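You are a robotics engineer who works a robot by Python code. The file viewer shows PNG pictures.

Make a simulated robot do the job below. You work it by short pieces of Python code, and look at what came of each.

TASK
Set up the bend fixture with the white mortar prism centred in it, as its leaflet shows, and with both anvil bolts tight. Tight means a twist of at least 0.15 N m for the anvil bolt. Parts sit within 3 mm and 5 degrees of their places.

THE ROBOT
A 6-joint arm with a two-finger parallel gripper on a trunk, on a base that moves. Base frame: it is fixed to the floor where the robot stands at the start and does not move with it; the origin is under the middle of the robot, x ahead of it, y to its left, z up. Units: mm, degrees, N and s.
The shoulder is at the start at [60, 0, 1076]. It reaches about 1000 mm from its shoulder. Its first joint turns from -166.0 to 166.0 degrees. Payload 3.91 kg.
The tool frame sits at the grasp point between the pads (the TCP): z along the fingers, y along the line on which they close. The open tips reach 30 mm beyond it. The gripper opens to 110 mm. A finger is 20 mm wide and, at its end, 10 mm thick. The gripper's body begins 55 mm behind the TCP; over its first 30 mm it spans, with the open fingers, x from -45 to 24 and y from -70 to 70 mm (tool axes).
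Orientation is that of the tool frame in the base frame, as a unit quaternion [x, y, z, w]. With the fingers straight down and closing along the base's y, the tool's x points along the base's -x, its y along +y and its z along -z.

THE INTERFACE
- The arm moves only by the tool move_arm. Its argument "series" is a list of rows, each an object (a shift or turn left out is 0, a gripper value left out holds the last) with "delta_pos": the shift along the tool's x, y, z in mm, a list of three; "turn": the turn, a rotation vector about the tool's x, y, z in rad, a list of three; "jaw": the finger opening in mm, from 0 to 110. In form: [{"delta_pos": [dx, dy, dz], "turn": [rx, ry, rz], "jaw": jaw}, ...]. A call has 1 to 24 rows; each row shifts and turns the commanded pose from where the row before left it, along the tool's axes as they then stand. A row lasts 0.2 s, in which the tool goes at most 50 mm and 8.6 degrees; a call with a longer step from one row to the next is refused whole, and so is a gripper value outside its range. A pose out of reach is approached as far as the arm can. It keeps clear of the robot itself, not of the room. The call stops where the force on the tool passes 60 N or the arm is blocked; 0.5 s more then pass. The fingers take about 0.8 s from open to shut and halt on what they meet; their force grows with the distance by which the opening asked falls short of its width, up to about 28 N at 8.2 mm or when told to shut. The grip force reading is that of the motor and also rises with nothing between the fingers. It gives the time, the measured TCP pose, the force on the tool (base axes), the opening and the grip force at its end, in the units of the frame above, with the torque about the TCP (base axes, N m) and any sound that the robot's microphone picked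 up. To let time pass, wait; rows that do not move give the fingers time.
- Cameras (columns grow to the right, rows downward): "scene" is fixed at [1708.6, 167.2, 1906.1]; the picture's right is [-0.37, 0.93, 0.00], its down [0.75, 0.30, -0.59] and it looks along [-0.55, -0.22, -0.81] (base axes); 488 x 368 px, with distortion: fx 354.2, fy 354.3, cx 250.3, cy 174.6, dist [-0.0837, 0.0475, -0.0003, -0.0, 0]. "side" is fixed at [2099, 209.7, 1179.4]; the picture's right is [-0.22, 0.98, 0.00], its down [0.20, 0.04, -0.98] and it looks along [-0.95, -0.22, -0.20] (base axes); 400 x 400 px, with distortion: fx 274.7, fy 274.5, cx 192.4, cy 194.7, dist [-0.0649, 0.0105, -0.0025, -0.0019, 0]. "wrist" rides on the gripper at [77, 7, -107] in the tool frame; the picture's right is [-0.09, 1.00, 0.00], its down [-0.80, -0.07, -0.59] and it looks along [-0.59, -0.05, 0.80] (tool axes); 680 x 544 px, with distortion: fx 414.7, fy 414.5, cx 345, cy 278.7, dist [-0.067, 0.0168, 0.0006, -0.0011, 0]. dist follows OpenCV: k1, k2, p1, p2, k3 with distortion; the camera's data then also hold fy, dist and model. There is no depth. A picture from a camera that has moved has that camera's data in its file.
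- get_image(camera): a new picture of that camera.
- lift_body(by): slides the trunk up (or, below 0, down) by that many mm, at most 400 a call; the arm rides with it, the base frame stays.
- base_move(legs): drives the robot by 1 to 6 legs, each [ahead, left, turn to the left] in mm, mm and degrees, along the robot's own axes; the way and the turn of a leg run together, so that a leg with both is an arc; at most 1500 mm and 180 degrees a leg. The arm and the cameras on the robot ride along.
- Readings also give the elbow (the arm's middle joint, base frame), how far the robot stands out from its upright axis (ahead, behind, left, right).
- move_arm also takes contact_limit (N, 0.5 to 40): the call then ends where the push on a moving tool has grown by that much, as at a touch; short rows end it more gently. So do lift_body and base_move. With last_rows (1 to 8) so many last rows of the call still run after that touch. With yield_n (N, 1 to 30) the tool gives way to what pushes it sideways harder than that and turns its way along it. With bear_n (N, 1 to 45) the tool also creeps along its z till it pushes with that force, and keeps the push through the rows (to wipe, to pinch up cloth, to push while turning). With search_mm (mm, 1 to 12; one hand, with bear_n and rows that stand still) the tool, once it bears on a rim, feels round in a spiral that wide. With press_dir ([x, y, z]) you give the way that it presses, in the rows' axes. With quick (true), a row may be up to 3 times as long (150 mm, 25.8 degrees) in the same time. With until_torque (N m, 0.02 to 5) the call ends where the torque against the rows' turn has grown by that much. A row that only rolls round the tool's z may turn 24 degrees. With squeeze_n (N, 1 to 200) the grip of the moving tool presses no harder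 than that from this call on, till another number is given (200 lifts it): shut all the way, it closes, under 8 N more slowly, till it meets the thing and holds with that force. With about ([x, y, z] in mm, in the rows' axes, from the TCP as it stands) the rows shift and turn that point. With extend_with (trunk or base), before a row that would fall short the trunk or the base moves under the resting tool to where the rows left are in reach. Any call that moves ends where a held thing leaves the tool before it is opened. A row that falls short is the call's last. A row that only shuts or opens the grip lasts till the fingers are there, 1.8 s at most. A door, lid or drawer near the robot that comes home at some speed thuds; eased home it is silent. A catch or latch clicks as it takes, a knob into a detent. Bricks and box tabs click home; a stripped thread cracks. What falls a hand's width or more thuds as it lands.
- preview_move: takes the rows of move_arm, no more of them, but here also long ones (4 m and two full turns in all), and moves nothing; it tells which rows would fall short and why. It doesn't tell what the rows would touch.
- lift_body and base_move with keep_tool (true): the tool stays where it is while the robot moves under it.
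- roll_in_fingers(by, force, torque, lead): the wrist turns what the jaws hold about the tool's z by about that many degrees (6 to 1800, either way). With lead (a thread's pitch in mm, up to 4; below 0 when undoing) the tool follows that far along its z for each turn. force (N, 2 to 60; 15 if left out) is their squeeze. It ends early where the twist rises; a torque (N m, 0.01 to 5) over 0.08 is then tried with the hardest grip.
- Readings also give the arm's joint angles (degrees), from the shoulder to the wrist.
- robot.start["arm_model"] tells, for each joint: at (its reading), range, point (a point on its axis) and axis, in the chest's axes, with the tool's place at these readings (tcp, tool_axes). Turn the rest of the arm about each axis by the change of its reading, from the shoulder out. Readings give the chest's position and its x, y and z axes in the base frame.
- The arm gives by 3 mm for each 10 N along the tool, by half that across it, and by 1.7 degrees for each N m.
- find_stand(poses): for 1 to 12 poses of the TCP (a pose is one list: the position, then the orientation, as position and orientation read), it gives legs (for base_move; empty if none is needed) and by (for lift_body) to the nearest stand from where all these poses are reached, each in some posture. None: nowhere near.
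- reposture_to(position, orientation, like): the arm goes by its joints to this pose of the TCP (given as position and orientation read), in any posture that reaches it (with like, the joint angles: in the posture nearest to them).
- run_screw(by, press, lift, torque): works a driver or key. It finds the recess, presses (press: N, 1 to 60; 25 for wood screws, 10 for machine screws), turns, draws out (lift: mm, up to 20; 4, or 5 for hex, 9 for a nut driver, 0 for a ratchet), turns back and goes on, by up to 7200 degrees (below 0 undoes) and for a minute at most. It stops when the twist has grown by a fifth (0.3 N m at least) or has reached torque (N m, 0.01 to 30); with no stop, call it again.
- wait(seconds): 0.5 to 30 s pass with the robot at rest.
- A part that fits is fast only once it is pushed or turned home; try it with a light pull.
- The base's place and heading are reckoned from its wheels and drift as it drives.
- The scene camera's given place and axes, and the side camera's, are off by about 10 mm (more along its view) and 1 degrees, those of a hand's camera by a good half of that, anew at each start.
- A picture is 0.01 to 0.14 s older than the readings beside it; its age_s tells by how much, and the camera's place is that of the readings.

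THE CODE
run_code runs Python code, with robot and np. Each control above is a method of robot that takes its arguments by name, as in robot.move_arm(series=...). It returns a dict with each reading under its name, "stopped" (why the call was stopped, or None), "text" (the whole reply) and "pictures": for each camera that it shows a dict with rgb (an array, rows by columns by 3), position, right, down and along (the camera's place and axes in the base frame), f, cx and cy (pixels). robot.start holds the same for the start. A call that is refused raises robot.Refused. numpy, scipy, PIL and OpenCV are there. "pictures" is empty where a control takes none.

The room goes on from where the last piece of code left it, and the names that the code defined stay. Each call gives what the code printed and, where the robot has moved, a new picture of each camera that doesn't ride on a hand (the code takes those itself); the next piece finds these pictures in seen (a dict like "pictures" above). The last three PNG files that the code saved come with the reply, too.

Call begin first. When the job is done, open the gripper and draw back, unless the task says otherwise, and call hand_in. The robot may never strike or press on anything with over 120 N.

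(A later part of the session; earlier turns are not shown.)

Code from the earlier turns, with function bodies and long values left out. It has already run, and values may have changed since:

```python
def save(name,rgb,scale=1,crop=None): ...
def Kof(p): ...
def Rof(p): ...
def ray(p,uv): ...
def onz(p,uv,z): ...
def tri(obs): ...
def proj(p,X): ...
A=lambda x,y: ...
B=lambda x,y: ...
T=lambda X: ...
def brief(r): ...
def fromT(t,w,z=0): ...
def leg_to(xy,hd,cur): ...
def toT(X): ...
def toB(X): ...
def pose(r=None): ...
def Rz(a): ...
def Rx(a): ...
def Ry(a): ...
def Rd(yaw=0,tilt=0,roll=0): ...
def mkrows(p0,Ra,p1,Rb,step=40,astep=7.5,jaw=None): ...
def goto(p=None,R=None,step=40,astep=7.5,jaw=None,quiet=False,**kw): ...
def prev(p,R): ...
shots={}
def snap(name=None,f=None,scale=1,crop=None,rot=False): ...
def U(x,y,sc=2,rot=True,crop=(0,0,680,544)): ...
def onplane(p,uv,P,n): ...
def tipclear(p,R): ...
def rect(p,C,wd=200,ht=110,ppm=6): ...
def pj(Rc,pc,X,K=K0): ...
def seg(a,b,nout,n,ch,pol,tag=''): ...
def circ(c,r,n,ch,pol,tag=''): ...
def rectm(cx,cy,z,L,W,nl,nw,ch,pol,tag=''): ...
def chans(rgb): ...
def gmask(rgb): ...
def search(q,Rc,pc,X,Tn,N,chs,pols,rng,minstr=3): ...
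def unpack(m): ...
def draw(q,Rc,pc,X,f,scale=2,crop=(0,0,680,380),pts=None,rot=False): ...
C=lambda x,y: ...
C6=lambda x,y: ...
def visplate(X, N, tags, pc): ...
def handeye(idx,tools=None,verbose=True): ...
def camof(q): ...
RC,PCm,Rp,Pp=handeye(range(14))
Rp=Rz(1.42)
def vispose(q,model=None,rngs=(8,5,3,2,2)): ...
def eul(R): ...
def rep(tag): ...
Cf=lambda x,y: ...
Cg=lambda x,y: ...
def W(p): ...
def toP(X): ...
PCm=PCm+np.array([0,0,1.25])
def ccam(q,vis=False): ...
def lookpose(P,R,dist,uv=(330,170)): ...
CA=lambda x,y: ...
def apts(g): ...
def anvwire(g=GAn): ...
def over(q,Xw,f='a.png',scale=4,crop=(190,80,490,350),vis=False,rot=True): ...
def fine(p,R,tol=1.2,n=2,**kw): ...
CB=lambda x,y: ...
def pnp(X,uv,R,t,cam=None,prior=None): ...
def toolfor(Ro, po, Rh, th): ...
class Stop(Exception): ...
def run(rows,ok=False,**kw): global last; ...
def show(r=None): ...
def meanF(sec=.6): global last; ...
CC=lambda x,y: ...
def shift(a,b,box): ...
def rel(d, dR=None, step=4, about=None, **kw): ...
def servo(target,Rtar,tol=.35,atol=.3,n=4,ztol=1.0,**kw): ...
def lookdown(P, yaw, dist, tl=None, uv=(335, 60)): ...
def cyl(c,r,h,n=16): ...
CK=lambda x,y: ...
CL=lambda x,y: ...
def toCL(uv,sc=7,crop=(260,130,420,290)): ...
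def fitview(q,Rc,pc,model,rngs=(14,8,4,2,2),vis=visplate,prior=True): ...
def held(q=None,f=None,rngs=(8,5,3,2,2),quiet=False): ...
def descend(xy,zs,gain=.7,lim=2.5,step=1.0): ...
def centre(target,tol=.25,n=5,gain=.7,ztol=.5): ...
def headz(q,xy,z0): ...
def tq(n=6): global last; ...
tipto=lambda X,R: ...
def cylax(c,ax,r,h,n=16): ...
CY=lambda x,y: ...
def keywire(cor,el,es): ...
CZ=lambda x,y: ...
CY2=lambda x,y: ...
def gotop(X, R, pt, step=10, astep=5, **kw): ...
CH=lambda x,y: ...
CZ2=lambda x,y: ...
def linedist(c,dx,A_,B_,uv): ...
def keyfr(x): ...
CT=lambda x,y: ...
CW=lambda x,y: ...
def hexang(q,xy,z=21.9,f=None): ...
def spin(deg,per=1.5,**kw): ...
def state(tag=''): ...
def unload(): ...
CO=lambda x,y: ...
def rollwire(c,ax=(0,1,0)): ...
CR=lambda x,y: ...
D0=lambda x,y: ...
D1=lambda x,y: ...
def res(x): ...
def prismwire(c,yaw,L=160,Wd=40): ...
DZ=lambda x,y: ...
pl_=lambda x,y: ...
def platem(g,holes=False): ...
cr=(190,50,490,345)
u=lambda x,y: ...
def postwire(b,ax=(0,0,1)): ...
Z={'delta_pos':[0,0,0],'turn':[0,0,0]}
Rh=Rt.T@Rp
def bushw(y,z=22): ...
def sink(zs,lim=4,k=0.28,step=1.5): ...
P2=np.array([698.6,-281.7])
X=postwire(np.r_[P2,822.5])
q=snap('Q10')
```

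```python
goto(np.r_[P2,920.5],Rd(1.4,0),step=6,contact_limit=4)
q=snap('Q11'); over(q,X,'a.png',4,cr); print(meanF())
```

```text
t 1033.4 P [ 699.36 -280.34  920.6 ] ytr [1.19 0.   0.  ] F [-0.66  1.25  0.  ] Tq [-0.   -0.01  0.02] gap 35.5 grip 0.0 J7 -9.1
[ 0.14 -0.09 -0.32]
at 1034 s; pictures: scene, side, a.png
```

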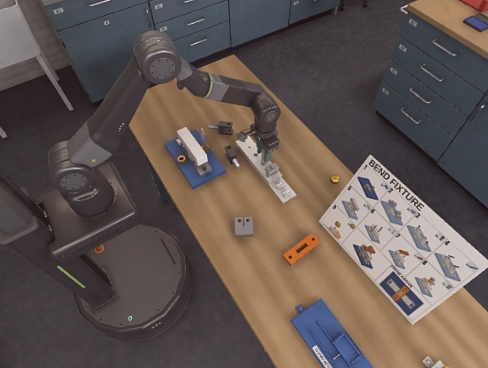

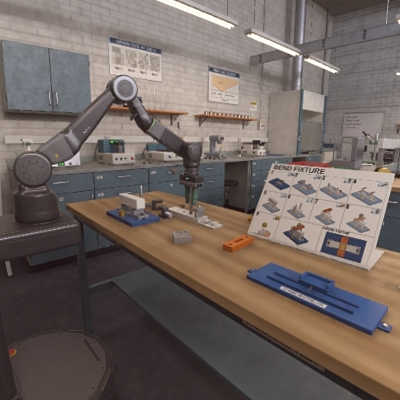

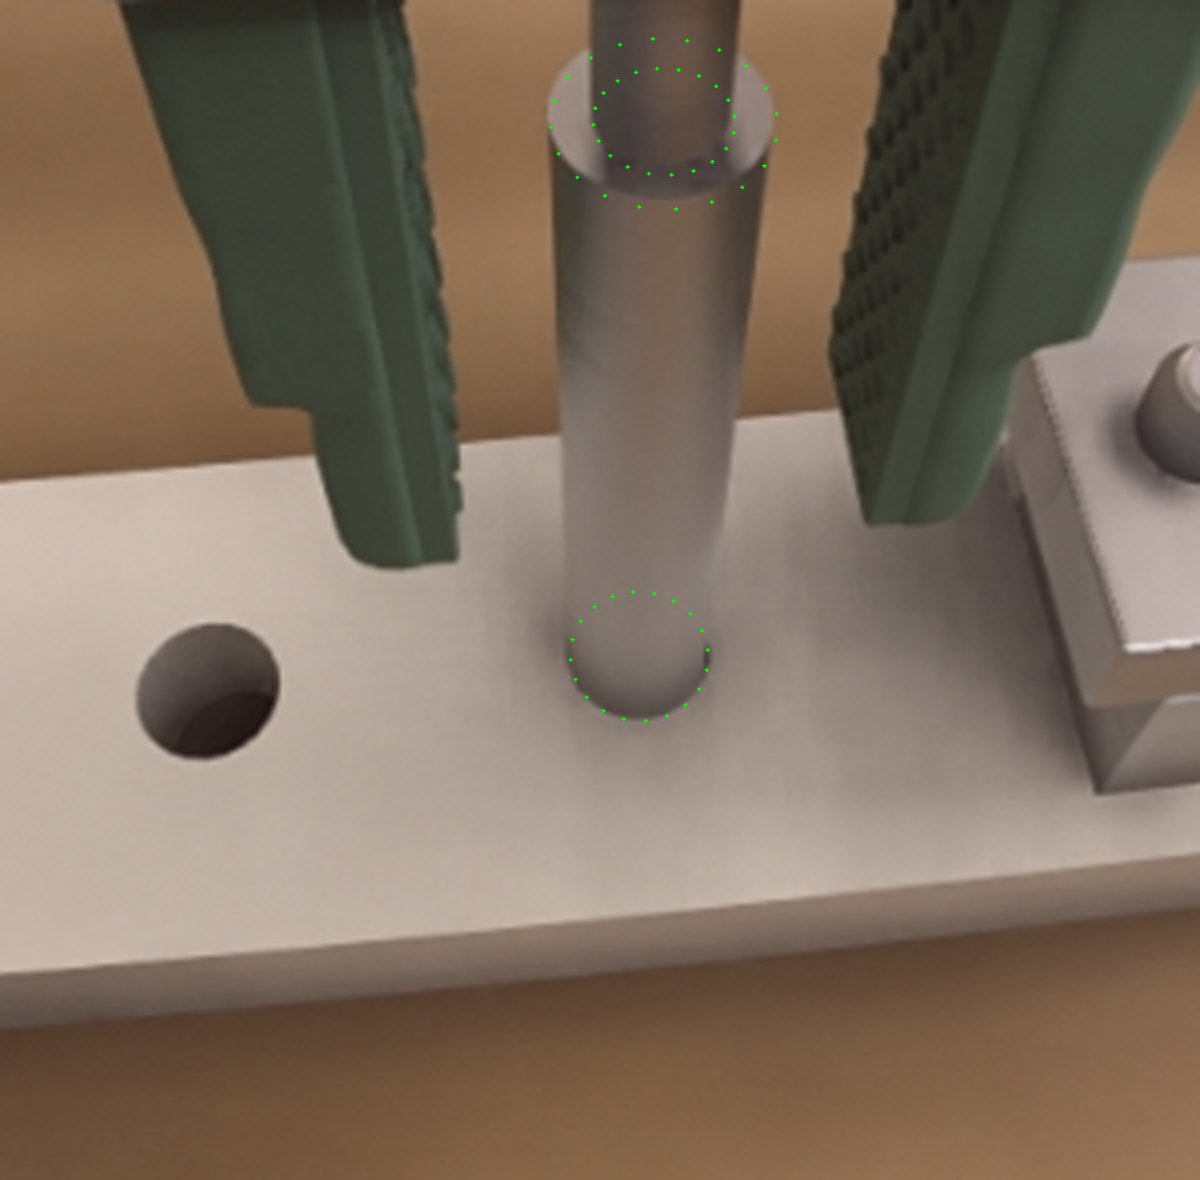

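```python
r=run([dict(Z,jaw=20)])
r=run([dict(Z,jaw=0)],squeeze_n=7); show(); print(meanF())
r=run([dict(Z,jaw=0),Z,Z],squeeze_n=200); show(); print(meanF())
q=snap('Q12'); over(q,X,'a.png',4,cr)
r=rel([0,0,8],step=2,contact_limit=8); show(); print(meanF())
r=rel([0,0,22],step=3,contact_limit=8); show(); print(meanF())
r=rel([0,0,50],step=8); show()
q=snap('Q13'); 
b=np.array([-0.5,-0.1,96.5]); draw(q,RC,PCm,np.vstack([postwire(b,(0,0,-1)),cyl(b,8,[-4],20)]),'b.png',4,cr,rot=True)
```

```text
t 1035.5 P [ 698.8  -280.25  920.2 ] ytr [ 1.23  0.21 -0.29] F [-0.77 -0.81  0.7 ] Tq [-0.05  0.06  0.01] gap 15.7 grip 6.6 J7 -8.9
   >> ['mean force: [0.21, -0.2, -0.18]']
[-0.27 -0.1   0.63]
t 1037.4 P [ 699.08 -280.29  920.1 ] ytr [ 1.23  0.18 -0.18] F [ 0.43 -0.43  0.  ] Tq [-0.01 -0.01  0.  ] gap 15.5 grip 27.9 J7 -9.0
   >> ['mean force: [0.02, 0.15, 0.3]']
[ 0.76 -0.11  0.21]
t 1039.1 P [ 697.69 -280.93  925.3 ] ytr [ 1.23  0.18 -0.18] F [ 1.15 -0.4  -2.3 ] Tq [-0.01 -0.05  0.03] gap 15.5 grip 28.0 J7 -8.9
[ 0.09 -0.22 -1.87]
t 1041.6 P [ 697.4  -280.52  948.  ] ytr [ 1.23  0.29 -0.15] F [ 0.4  -0.21 -1.6 ] Tq [ 0.   -0.02  0.01] gap 15.5 grip 27.9 J7 -8.9
[ 0.07  0.22 -1.83]
t 1044.0 P [ 697.15 -282.06  998.4 ] ytr [ 1.23  0.18 -0.18] F [ 0.49 -0.51 -2.  ] Tq [-0.01 -0.01  0.  ] gap 15.5 grip 27.9 J7 -8.9
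at 1044 s; pictures: scene, side, a.png, b.png
```

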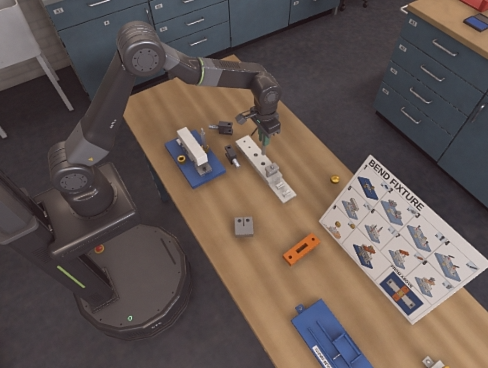

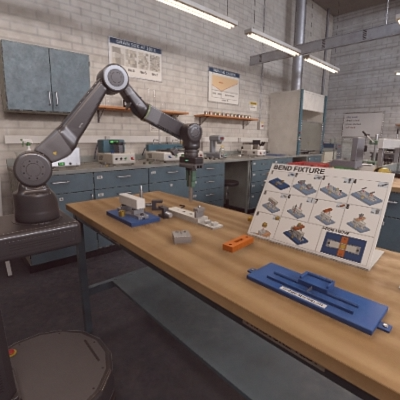

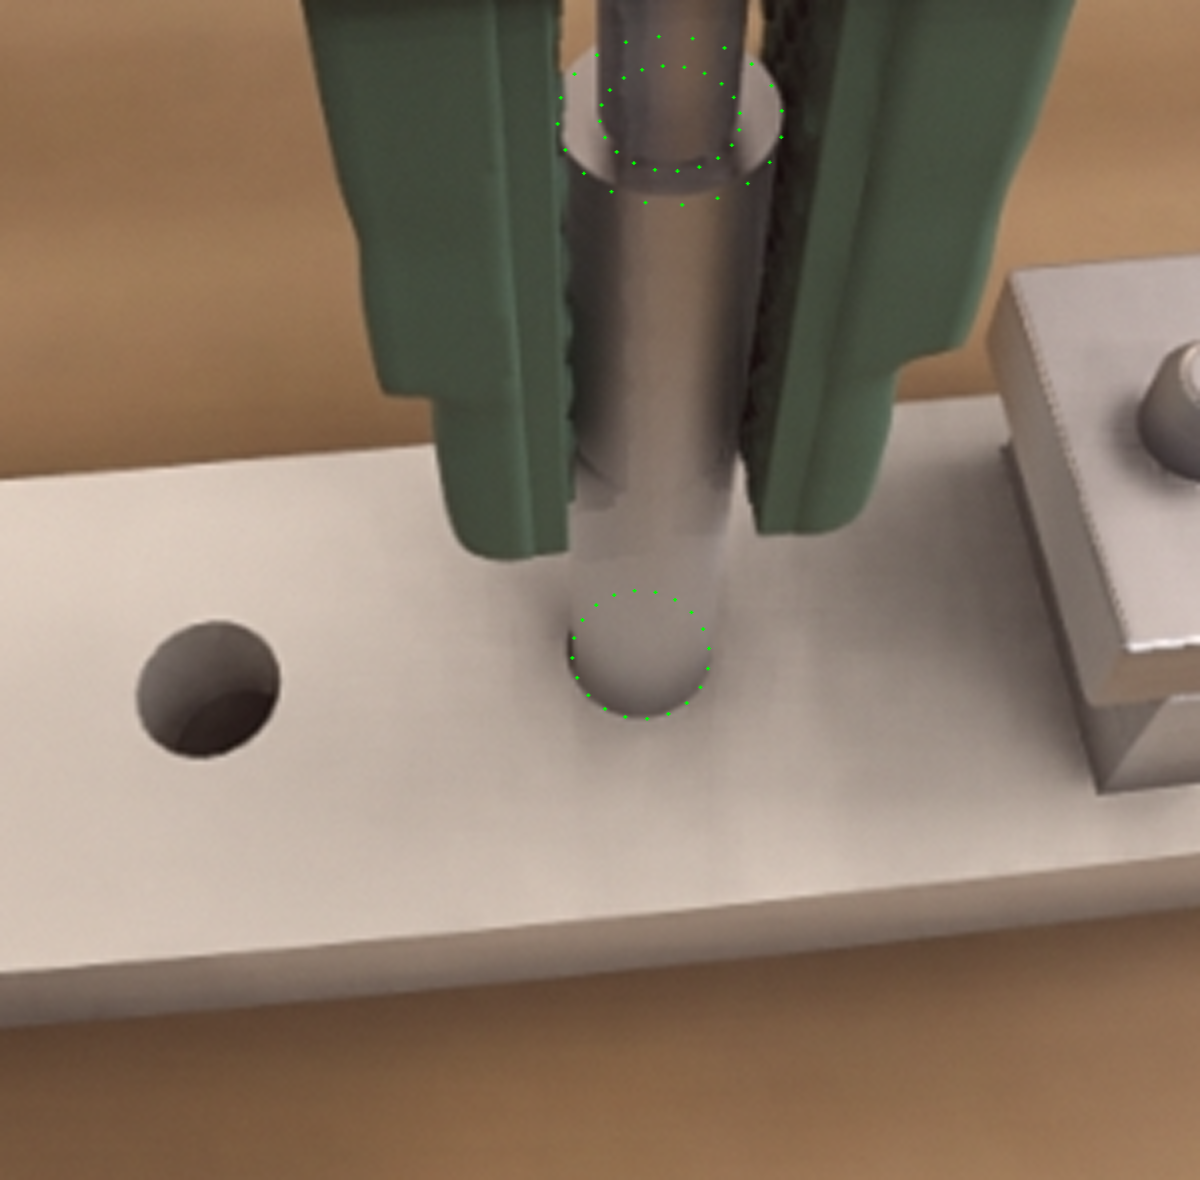

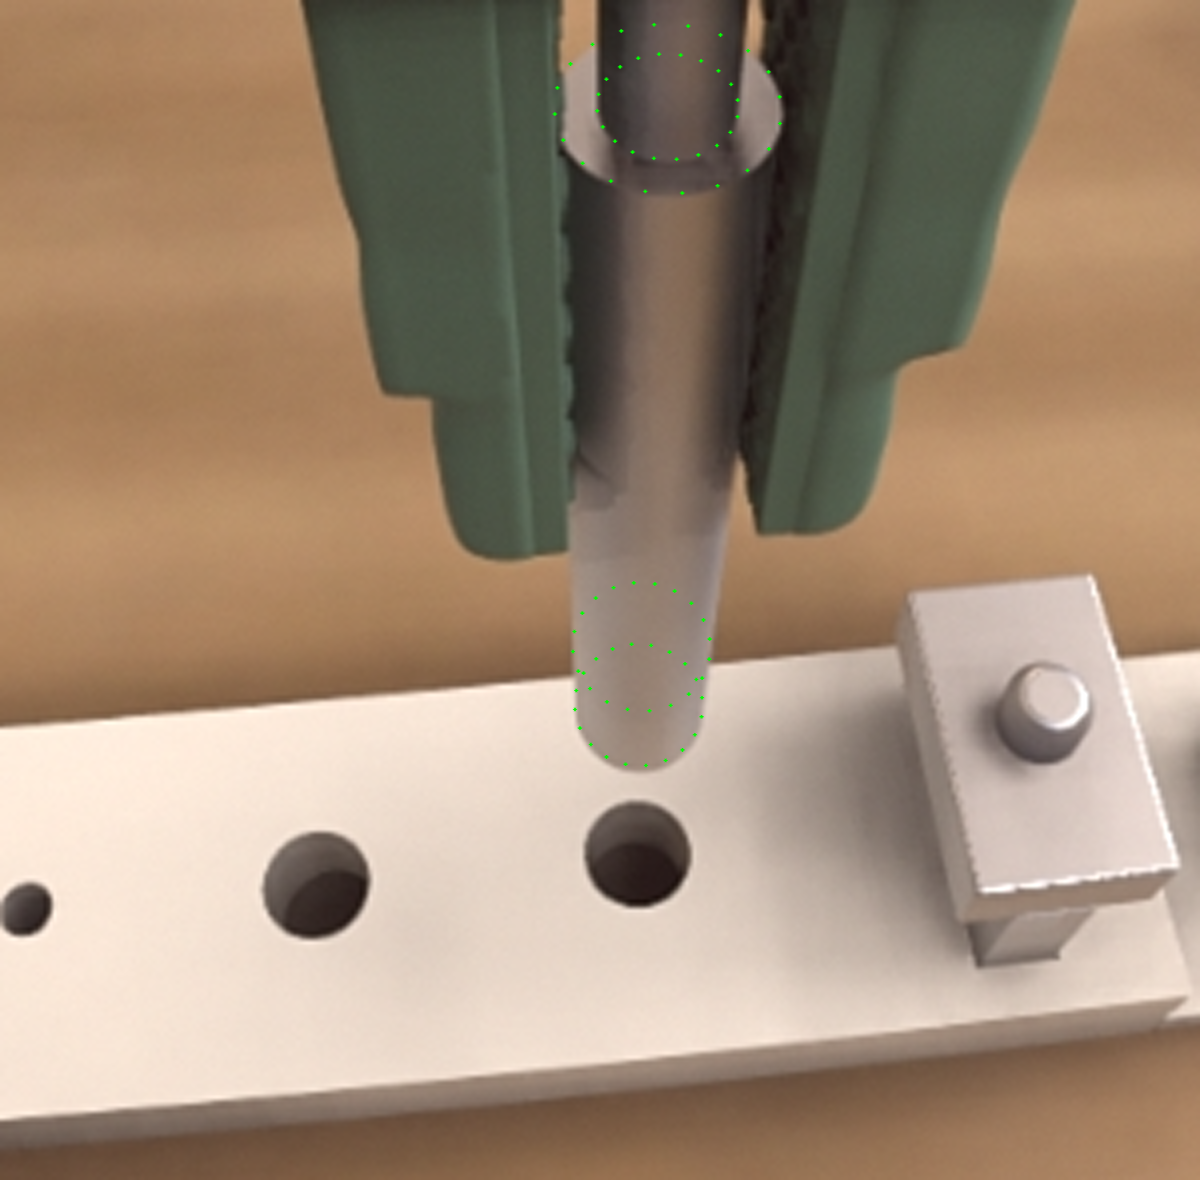

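```python
th=np.array([-0.2,-0.1,96.8]); Rt=Rd(1.42,0.3); Rh=Rt.T@Rp
goto([697,-560,1005],Rt,step=20)
tp,tR=toolfor(np.eye(3),[0,-72,65],Rh,th); goto(tp,tR,step=15)
tp,tR=toolfor(np.eye(3),[0,-50,45],Rh,th); goto(tp,tR,step=5,contact_limit=4)
q,po,Ro=held(f='b.png')
over(q,bushw(-50),'a.png',4,cr,vis=True)
```

```text
t 1047.3 P [ 700.27 -557.27 1006.1 ] ytr [ 1.23  0.18 -0.18] F [-0.28  0.04 -2.  ] Tq [ 0.    0.   -0.01] gap 15.5 grip 28.2 J7 -15.6
t 1050.8 P [ 527.81 -560.48 1002.2 ] ytr [1.59 0.45 0.5 ] F [-0.24 -0.18 -2.1 ] Tq [-0.01  0.02  0.  ] gap 15.5 grip 28.2 J7 13.9
t 1052.7 P [ 530.74 -537.75  983.6 ] ytr [ 1.59  0.25 -0.04] F [-0.02  1.22 -2.2 ] Tq [ 0.03 -0.02  0.03] gap 15.5 grip 28.0 J7 13.0
  held at [  0.91 -51.36  45.12] tool [0.16 0.19 0.04] n 79 res 0.05 F [-0.02  1.22 -2.2 ]
at 1053 s; pictures: scene, side, b.png, a.png
```

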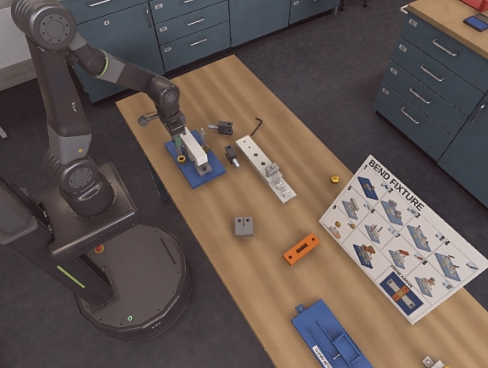

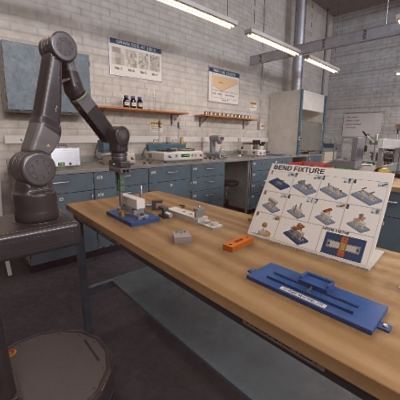

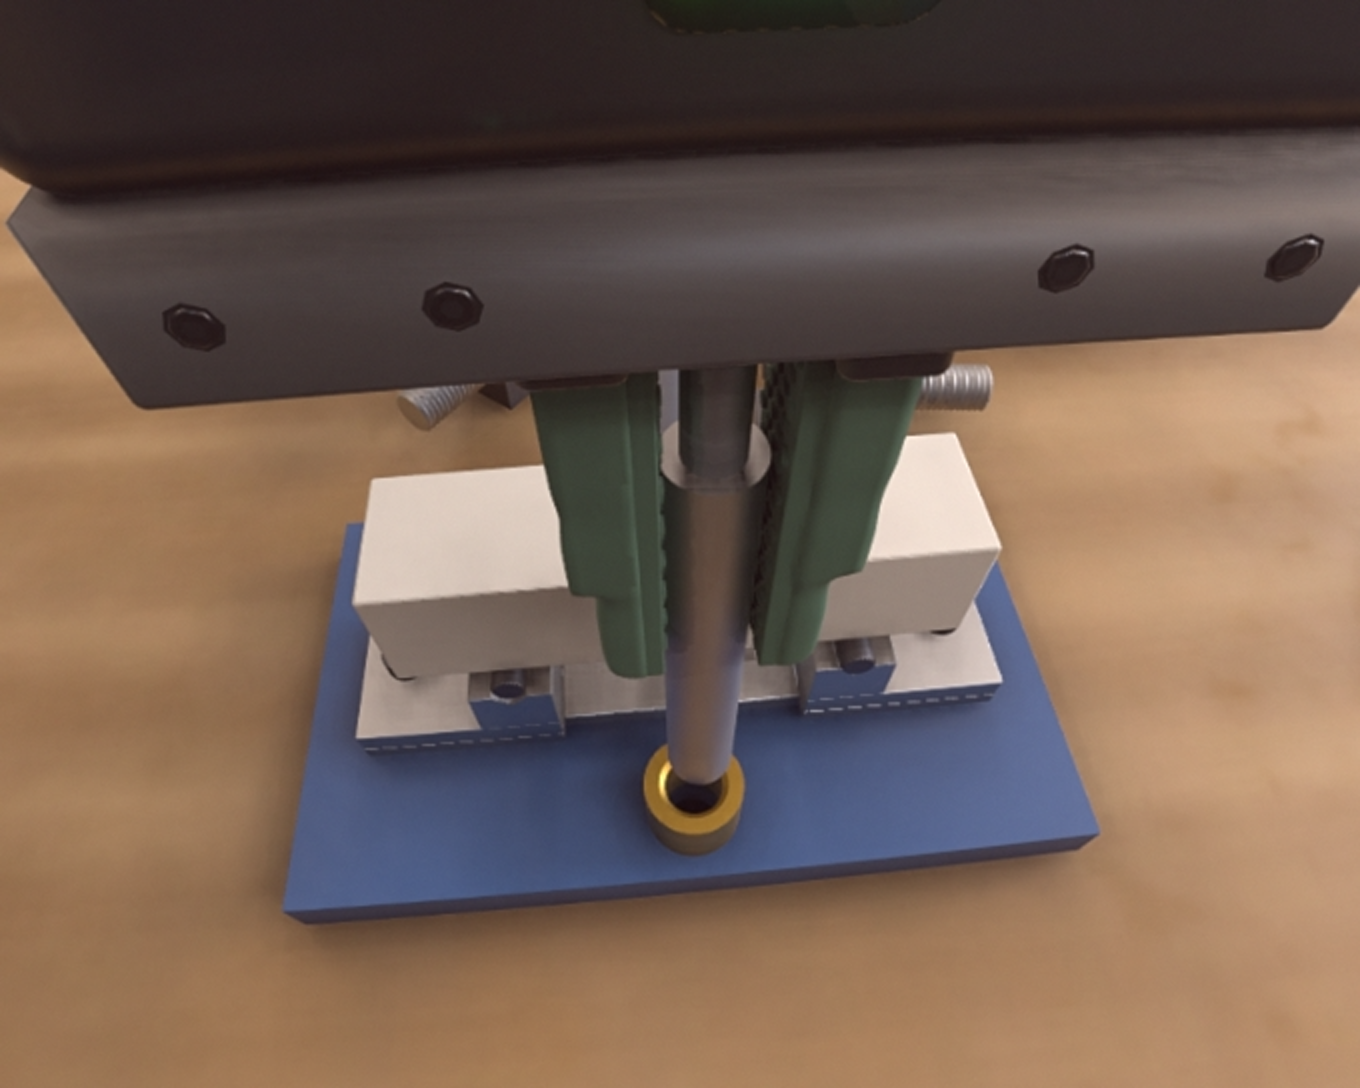

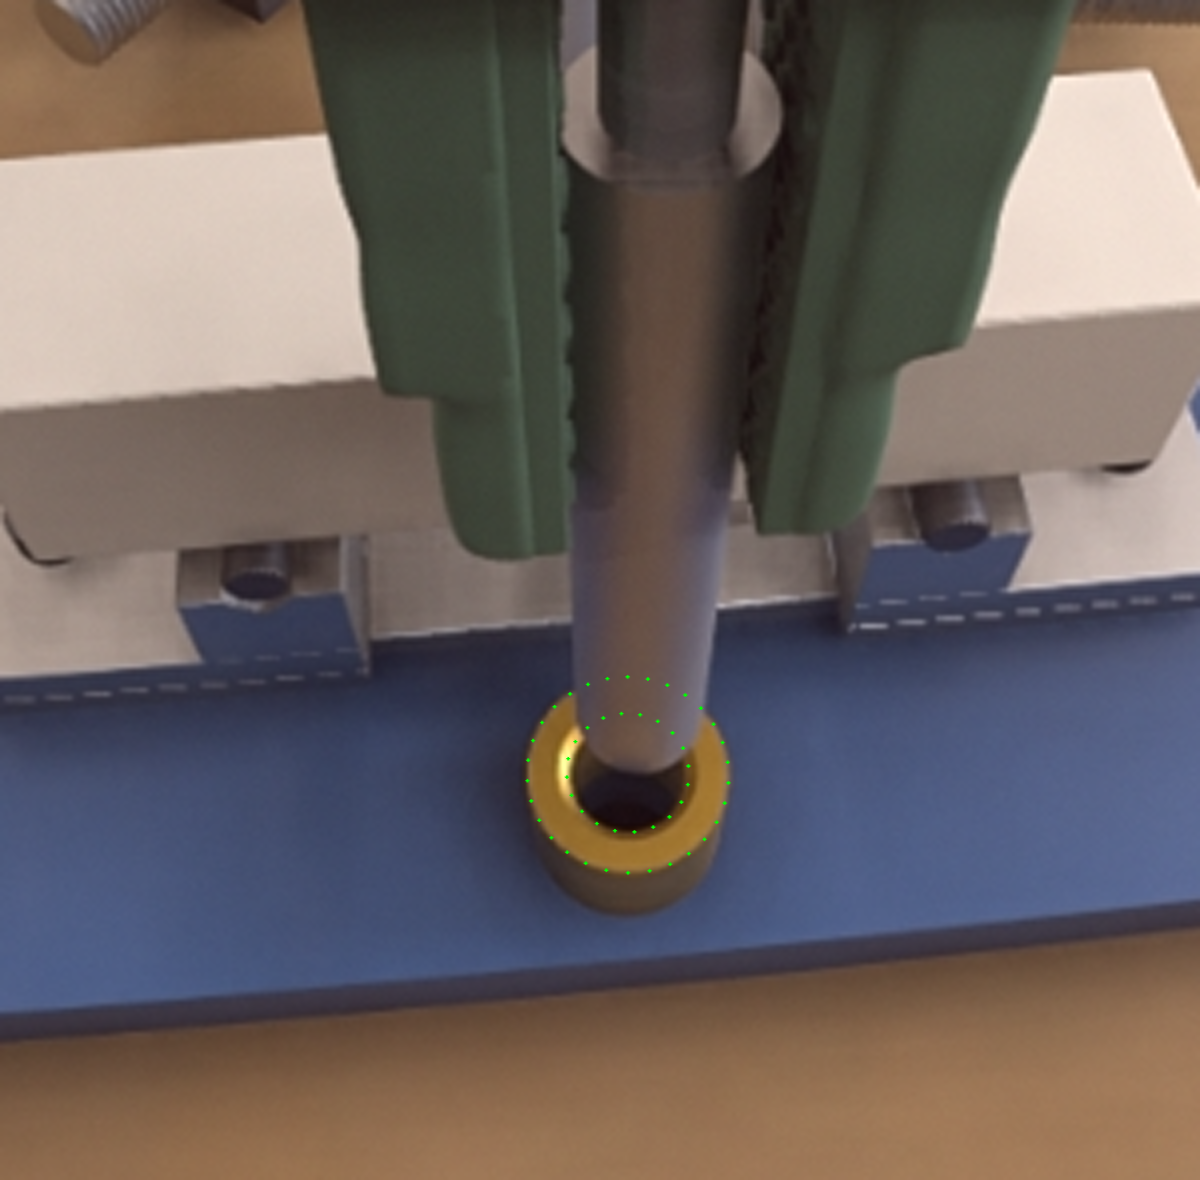

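```python
q,po,Ro=descend((0,-50),[35,28,25],lim=3,step=1.5)
q,po,Ro=centre([0,-50,25],tol=.35,ztol=1.5)
q,po,Ro=sink([19,14,9,4,-1,-6,-10,-14,-19],lim=5,k=.2)
over(q,bushw(-50),'a.png',4,cr,vis=True); show()
```

```text
held at [  0.91 -51.36  45.08] tool [0.17 0.2  0.04] n 79 res 0.05 F [-0.02  1.22 -2.2 ]
  held at [  0.17 -50.37  35.22] tool [0.17 0.21 0.04] n 83 res 0.04 F [-0.32 -0.23 -1.4 ]
  held at [ -0.45 -50.26  28.76] tool [0.2  0.22 0.04] n 84 res 0.05 F [ 0.27  0.82 -2.6 ]
F [-0.29 -0.03 -1.54]
  held at [  0.44 -50.01  25.38] tool [0.17 0.2  0.04] n 84 res 0.04 F [ 0.63 -0.53 -2.  ]
  held at [  0.44 -50.01  25.38] tool [0.17 0.2  0.04] n 84 res 0.05 F [ 0.63 -0.53 -2.  ]
  held at [  0.38 -49.82  24.25] tool [0.17 0.19 0.04] n 84 res 0.04 F [ 0.06 -0.08 -0.2 ]
  held at [ -0.1  -50.17  25.04] tool [0.17 0.21 0.04] n 84 res 0.04 F [-0.12  0.16 -1.1 ]
at [ -0.3  -50.17  25.32] tool [0.17 0.2  0.05] F [ 0.06 -0.03 -1.76] -> d [ 0.   -0.   -6.32]
at [ -0.18 -50.31  18.13] tool [0.18 0.2  0.04] F [ 0.2  -0.37 -2.24] -> d [ 0.   -0.   -4.13]
at [ -0.14 -50.09  13.26] tool [0.18 0.31 0.05] F [ 0.16  0.24 -1.97] -> d [ 0.    0.   -4.26]
at [  0.16 -50.02   9.51] tool [0.16 0.17 0.08] F [-0.09  0.25 -1.81] -> d [-0.    0.   -5.51]
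at [  0.12 -50.06   4.23] tool [0.18 0.27 0.11] F [-0.56  0.52 -1.92] -> d [-0.    0.   -5.23]
at [  0.12 -49.76  -1.23] tool [0.16 0.05 0.23] F [-1.3  -0.94 -1.69] -> d [-0.26 -0.19 -4.77]
at [ -0.09 -49.7   -5.99] tool [ 0.16  0.22 -0.2 ] F [ 0.6  -1.66 -1.38] -> d [ 0.   -0.33 -4.01]
at [ -0.13 -49.87  -9.48] tool [ 0.15  0.49 -0.09] F [ 0.06 -0.23 -1.6 ] -> d [ 0.   -0.   -4.52]
at [ -0.14 -49.74 -14.33] tool [ 0.16  0.19 -0.15] F [ 0.49 -1.34 -1.97] -> d [ 0.   -0.27 -4.67]
   touch
  held at [ -0.07 -49.58 -15.72] tool [ 0.16  0.44 -0.3 ] n 77 res 0.04 F [ 1.38  0.14 -2.2 ]
F [ 1.66 -0.29 -2.04]
t 1074.7 P [ 529.53 -536.4   921.7 ] ytr [ 1.59  0.46 -0.34] F [ 1.38  0.14 -2.2 ] Tq [-0.03 -0.17 -0.01] gap 15.5 grip 28.2 J7 14.2
   >> ['mean force: [1.18, 1.2, -2.04]']
at 1075 s; pictures: scene, side, a.png
```

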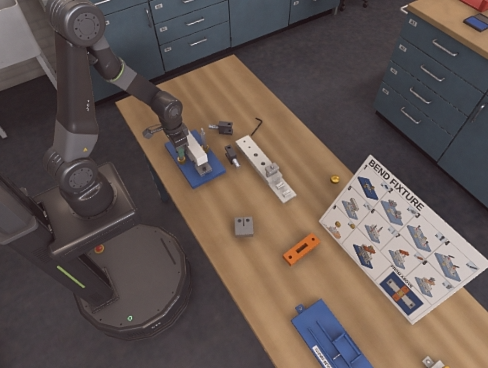

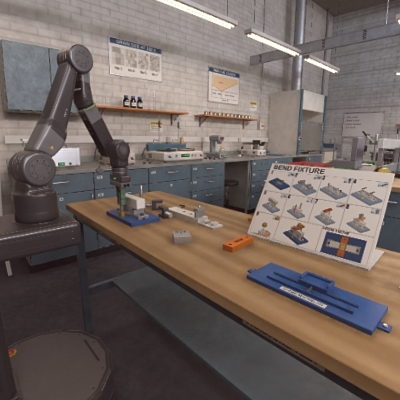

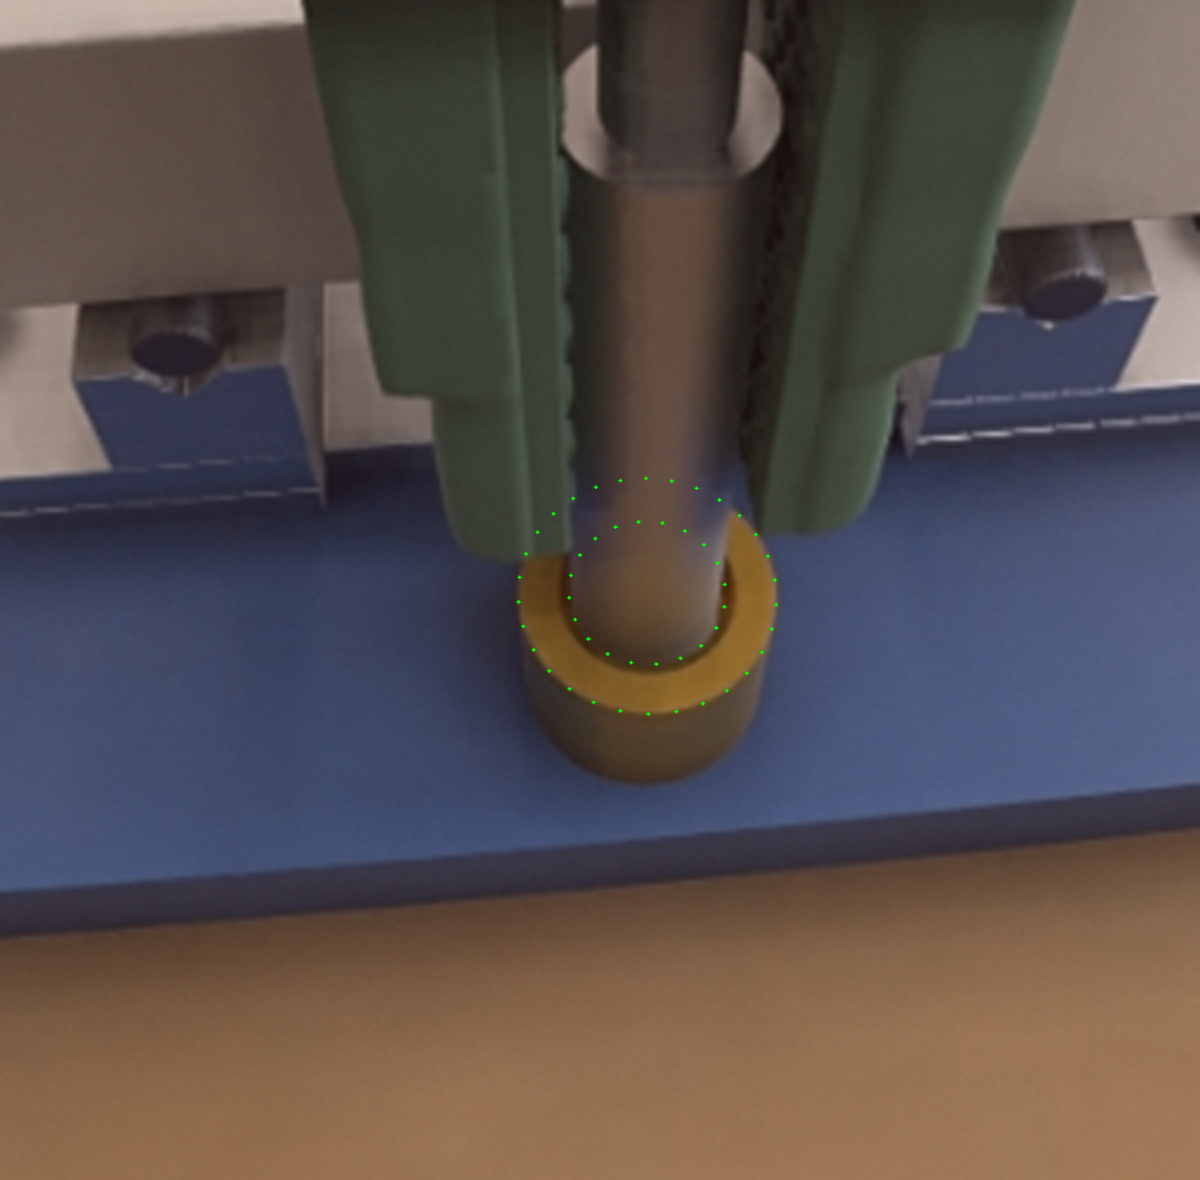

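```python
run([dict(Z,jaw=20)]); run([dict(Z,jaw=36)]); show()
rel([0,0,110],step=8,contact_limit=4); show()
goto(W([0,-10,200]),Rd(1.4,0),jaw=110)
Xp=np.vstack([postwire(W([0,50,-15.6])),postwire(W([0,-50,-15.6]))])
q=snap('S0'); vispose(q); over(q,Xp,'a.png',3,(150,0,530,345),vis=True)
goto(W([0,0,200]),Rd(91.4,0))
q=snap('S1'); vispose(q); over(q,Xp,'b.png',3,(100,0,580,345),vis=True)
```

```text
t 1076.3 P [ 528.64 -535.69  922.2 ] ytr [ 1.56  0.4  -0.12] F [-0.96 -0.2   0.1 ] Tq [-0.03 -0.01 -0.02] gap 35.5 grip 0.1 J7 13.6
   >> ['mean force: [-0.11, -0.16, 0.23]']
t 1081.3 P [ 529.52 -535.54 1032.6 ] ytr [ 1.56  0.51 -0.08] F [-0.59 -0.55 -0.4 ] Tq [-0.04 -0.01  0.  ] gap 35.5 grip 0.0 J7 13.4
t 1082.3 P [ 528.68 -495.66 1040.5 ] ytr [ 1.08 -0.1   0.33] F [-0.67  0.75 -0.2 ] Tq [ 0.01 -0.02  0.  ] gap 109.5 grip 0.0 J7 12.0
t 1085.4 P [ 527.99 -486.17 1040.8 ] ytr [91.84 -0.2   0.11] F [ 0.23  0.54 -0.4 ] Tq [-0.03 -0.02 -0.02] gap 109.5 grip 0.0 J7 -78.7
at 1085 s; pictures: scene, side, a.png, b.png
```

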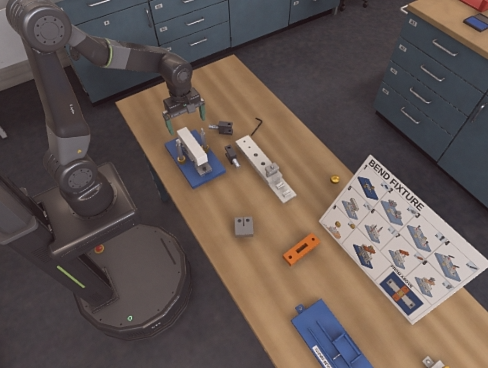

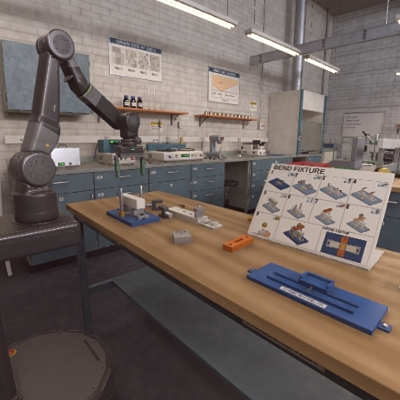

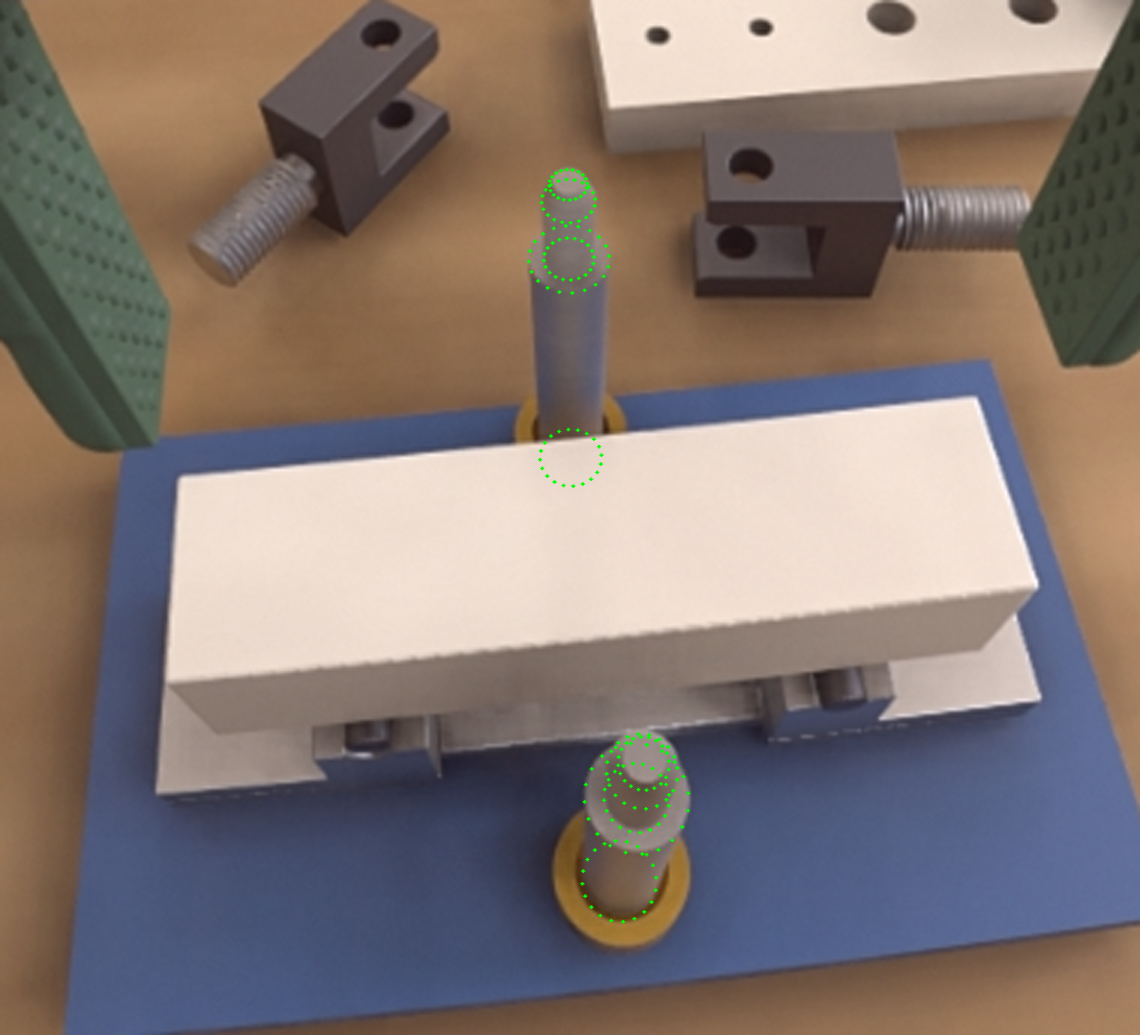

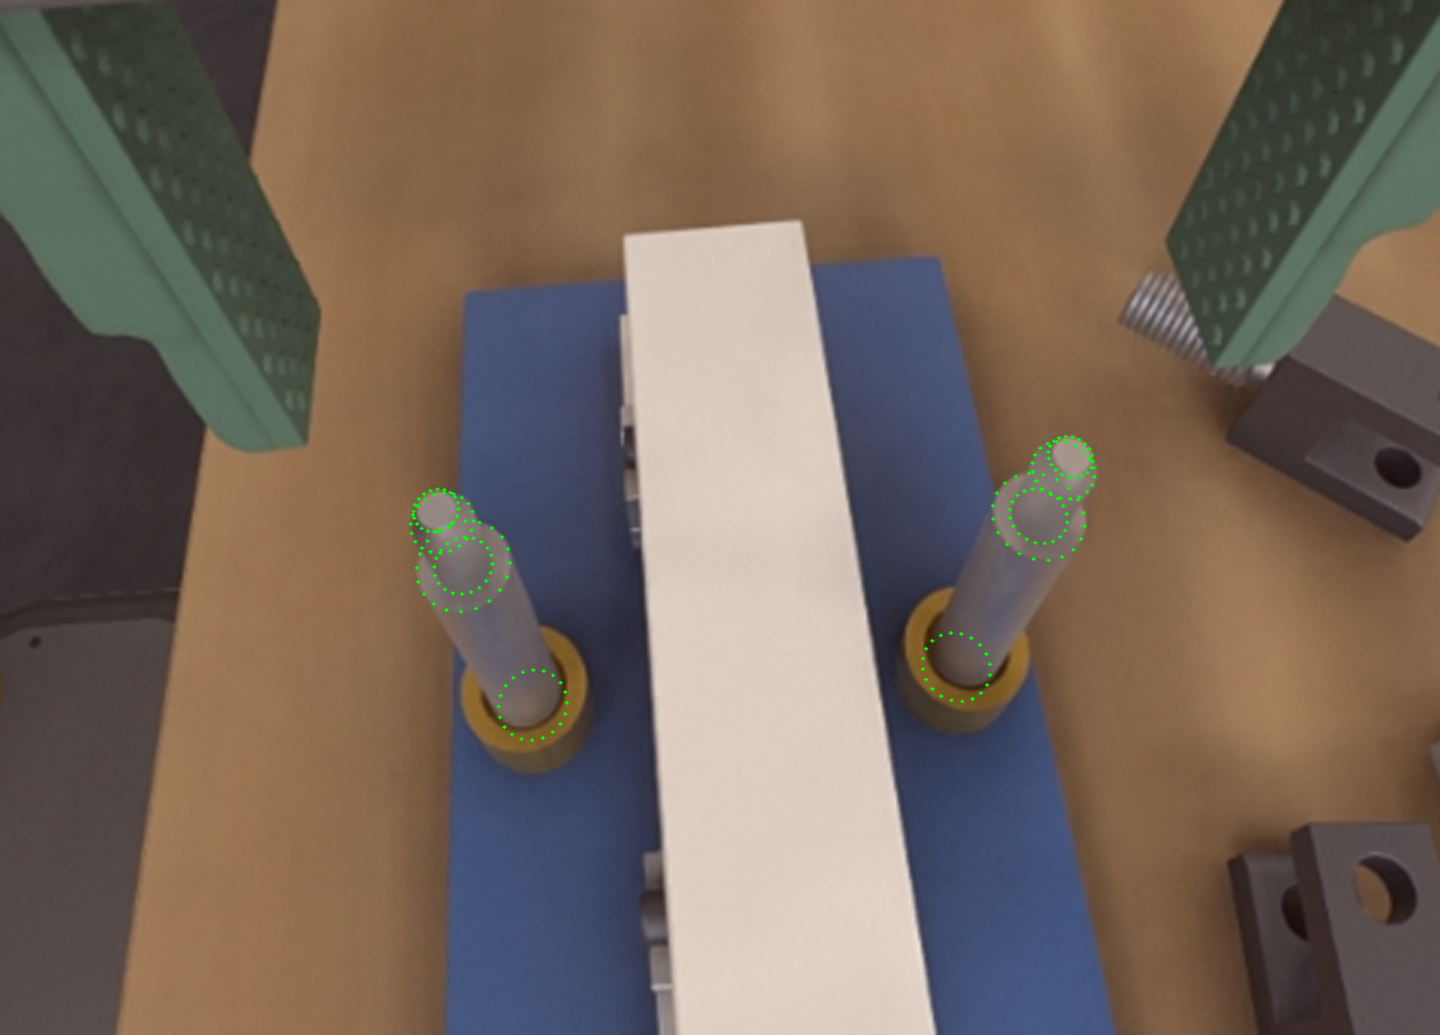

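```python
goto([640,-480,1050],Rd(0,0))
prev([1040,-390,990],Rd(0,0))
goto([1040,-390,1020],Rd(0,0))
q=snap('C0','a.png',2,rot=True)
```

```text
t 1089.0 P [ 641.38 -481.51 1051.1 ] ytr [-0.11 -0.04  0.11] F [ 0.   0.  -0.1] Tq [-0.01 -0.01  0.  ] gap 109.5 grip 0.1 J7 -3.7
every row is in reach
t 1091.8 P [1040.53 -388.84 1022.4 ] ytr [-0.11 -0.07  0.22] F [-0.55 -0.77  0.2 ] Tq [-0.02  0.04  0.01] gap 109.5 grip 0.0 J7 -39.9
at 1092 s; pictures: scene, side, a.png
```

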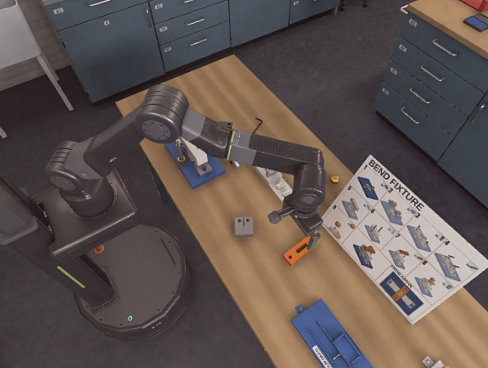

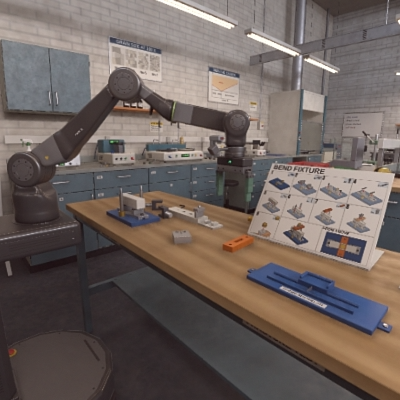

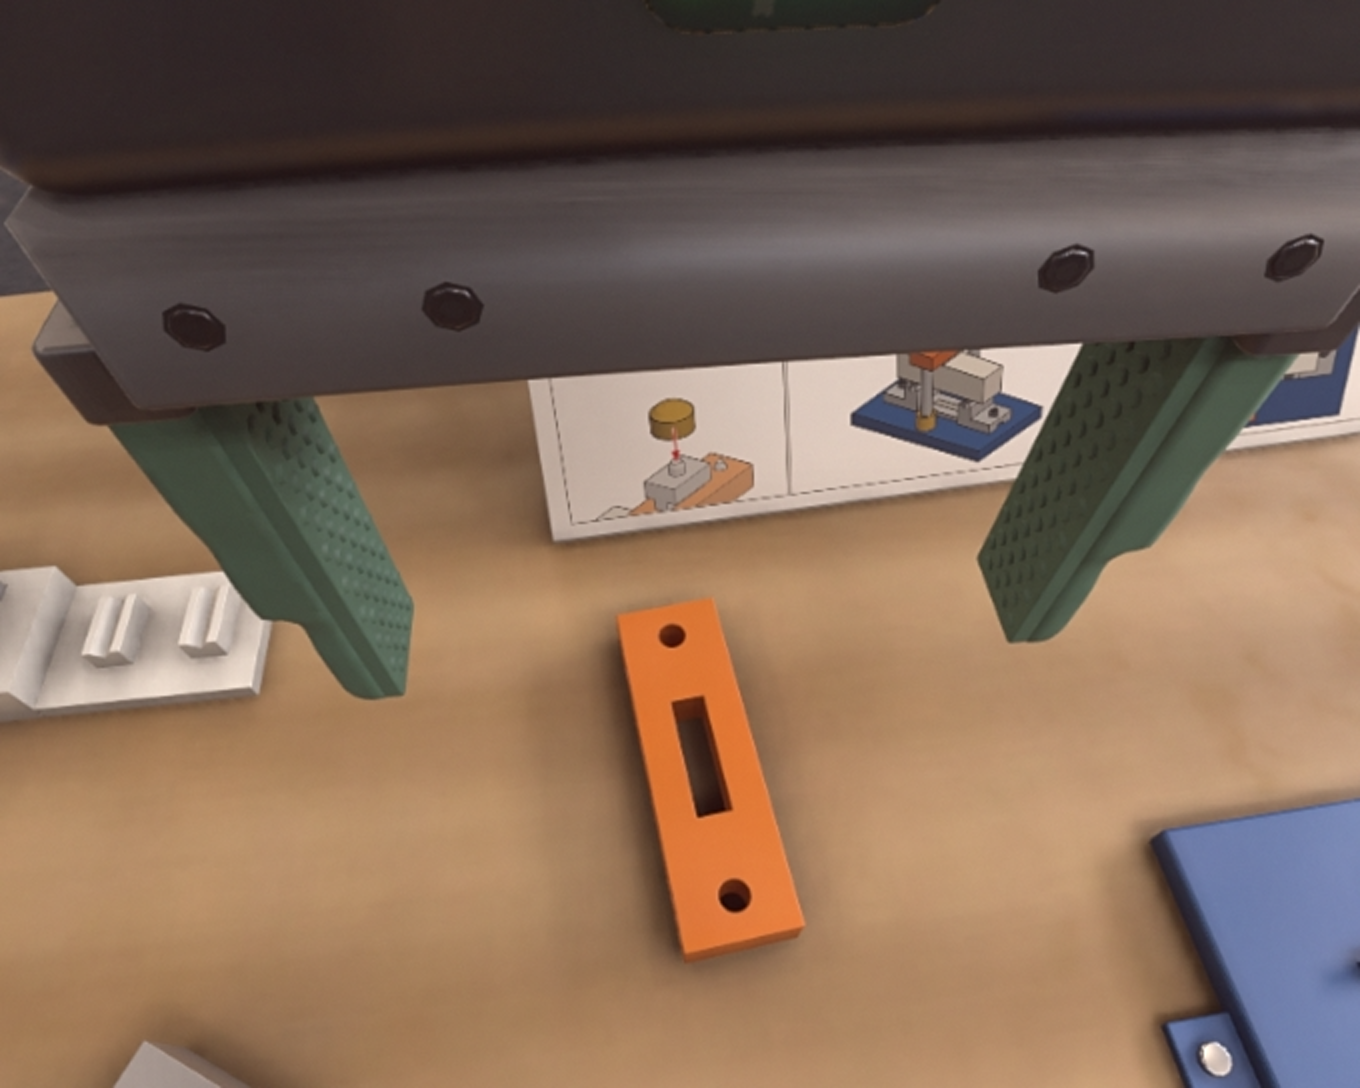

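```python
c=ccam(shots['C0'])
for p in [(619,615),(712,599),(804,926),(683,955),(672,635),(734,895)]: print(onz(c,U(*p),842))
h1=onz(c,U(672,635),842);h2=onz(c,U(734,895),842); cc=(h1+h2)/2; yw=np.degrees(np.arctan2(-(h1-h2)[0],(h1-h2)[1])); print(cc,yw,np.linalg.norm(h1-h2))
R=Rd(yw,0); goto(cc+Rz(yw)@[0,-12,90],R)
q=snap('C1','a.png',3,(130,0,550,345),rot=True)
R=Rd(yw-45,20); p=lookpose(cc,R,215,(330,190)); print(p); prev(p,R)
goto(p,R); q=snap('C2','b.png',3,(130,0,550,345),rot=True)
```

```text
[1020.24 -296.07  842.  ]
[1058.13 -292.43  842.  ]
[1072.25 -417.73  842.  ]
[1032.76 -422.42  842.  ]
[1040.45 -307.27  842.  ]
[1051.24 -405.98  842.  ]
[1045.84 -356.62  842.  ] 6.2405801343588765 99.29308750465648
t 1093.1 P [1048.25 -367.95  931.3 ] ytr [ 6.45  0.23 -0.41] F [ 0.14 -0.02 -0.4 ] Tq [0.02 0.   0.01] gap 109.5 grip 0.2 J7 -45.6
[1019.68 -387.45  922.2 ]
every row is in reach
t 1094.8 P [1018.01 -388.59  920.4 ] ytr [-39.05  19.74   0.18] F [ 0.61 -1.53  0.6 ] Tq [-0.02  0.01 -0.02] gap 109.5 grip 0.0 J7 0.7
at 1095 s; pictures: scene, side, a.png, b.png
```

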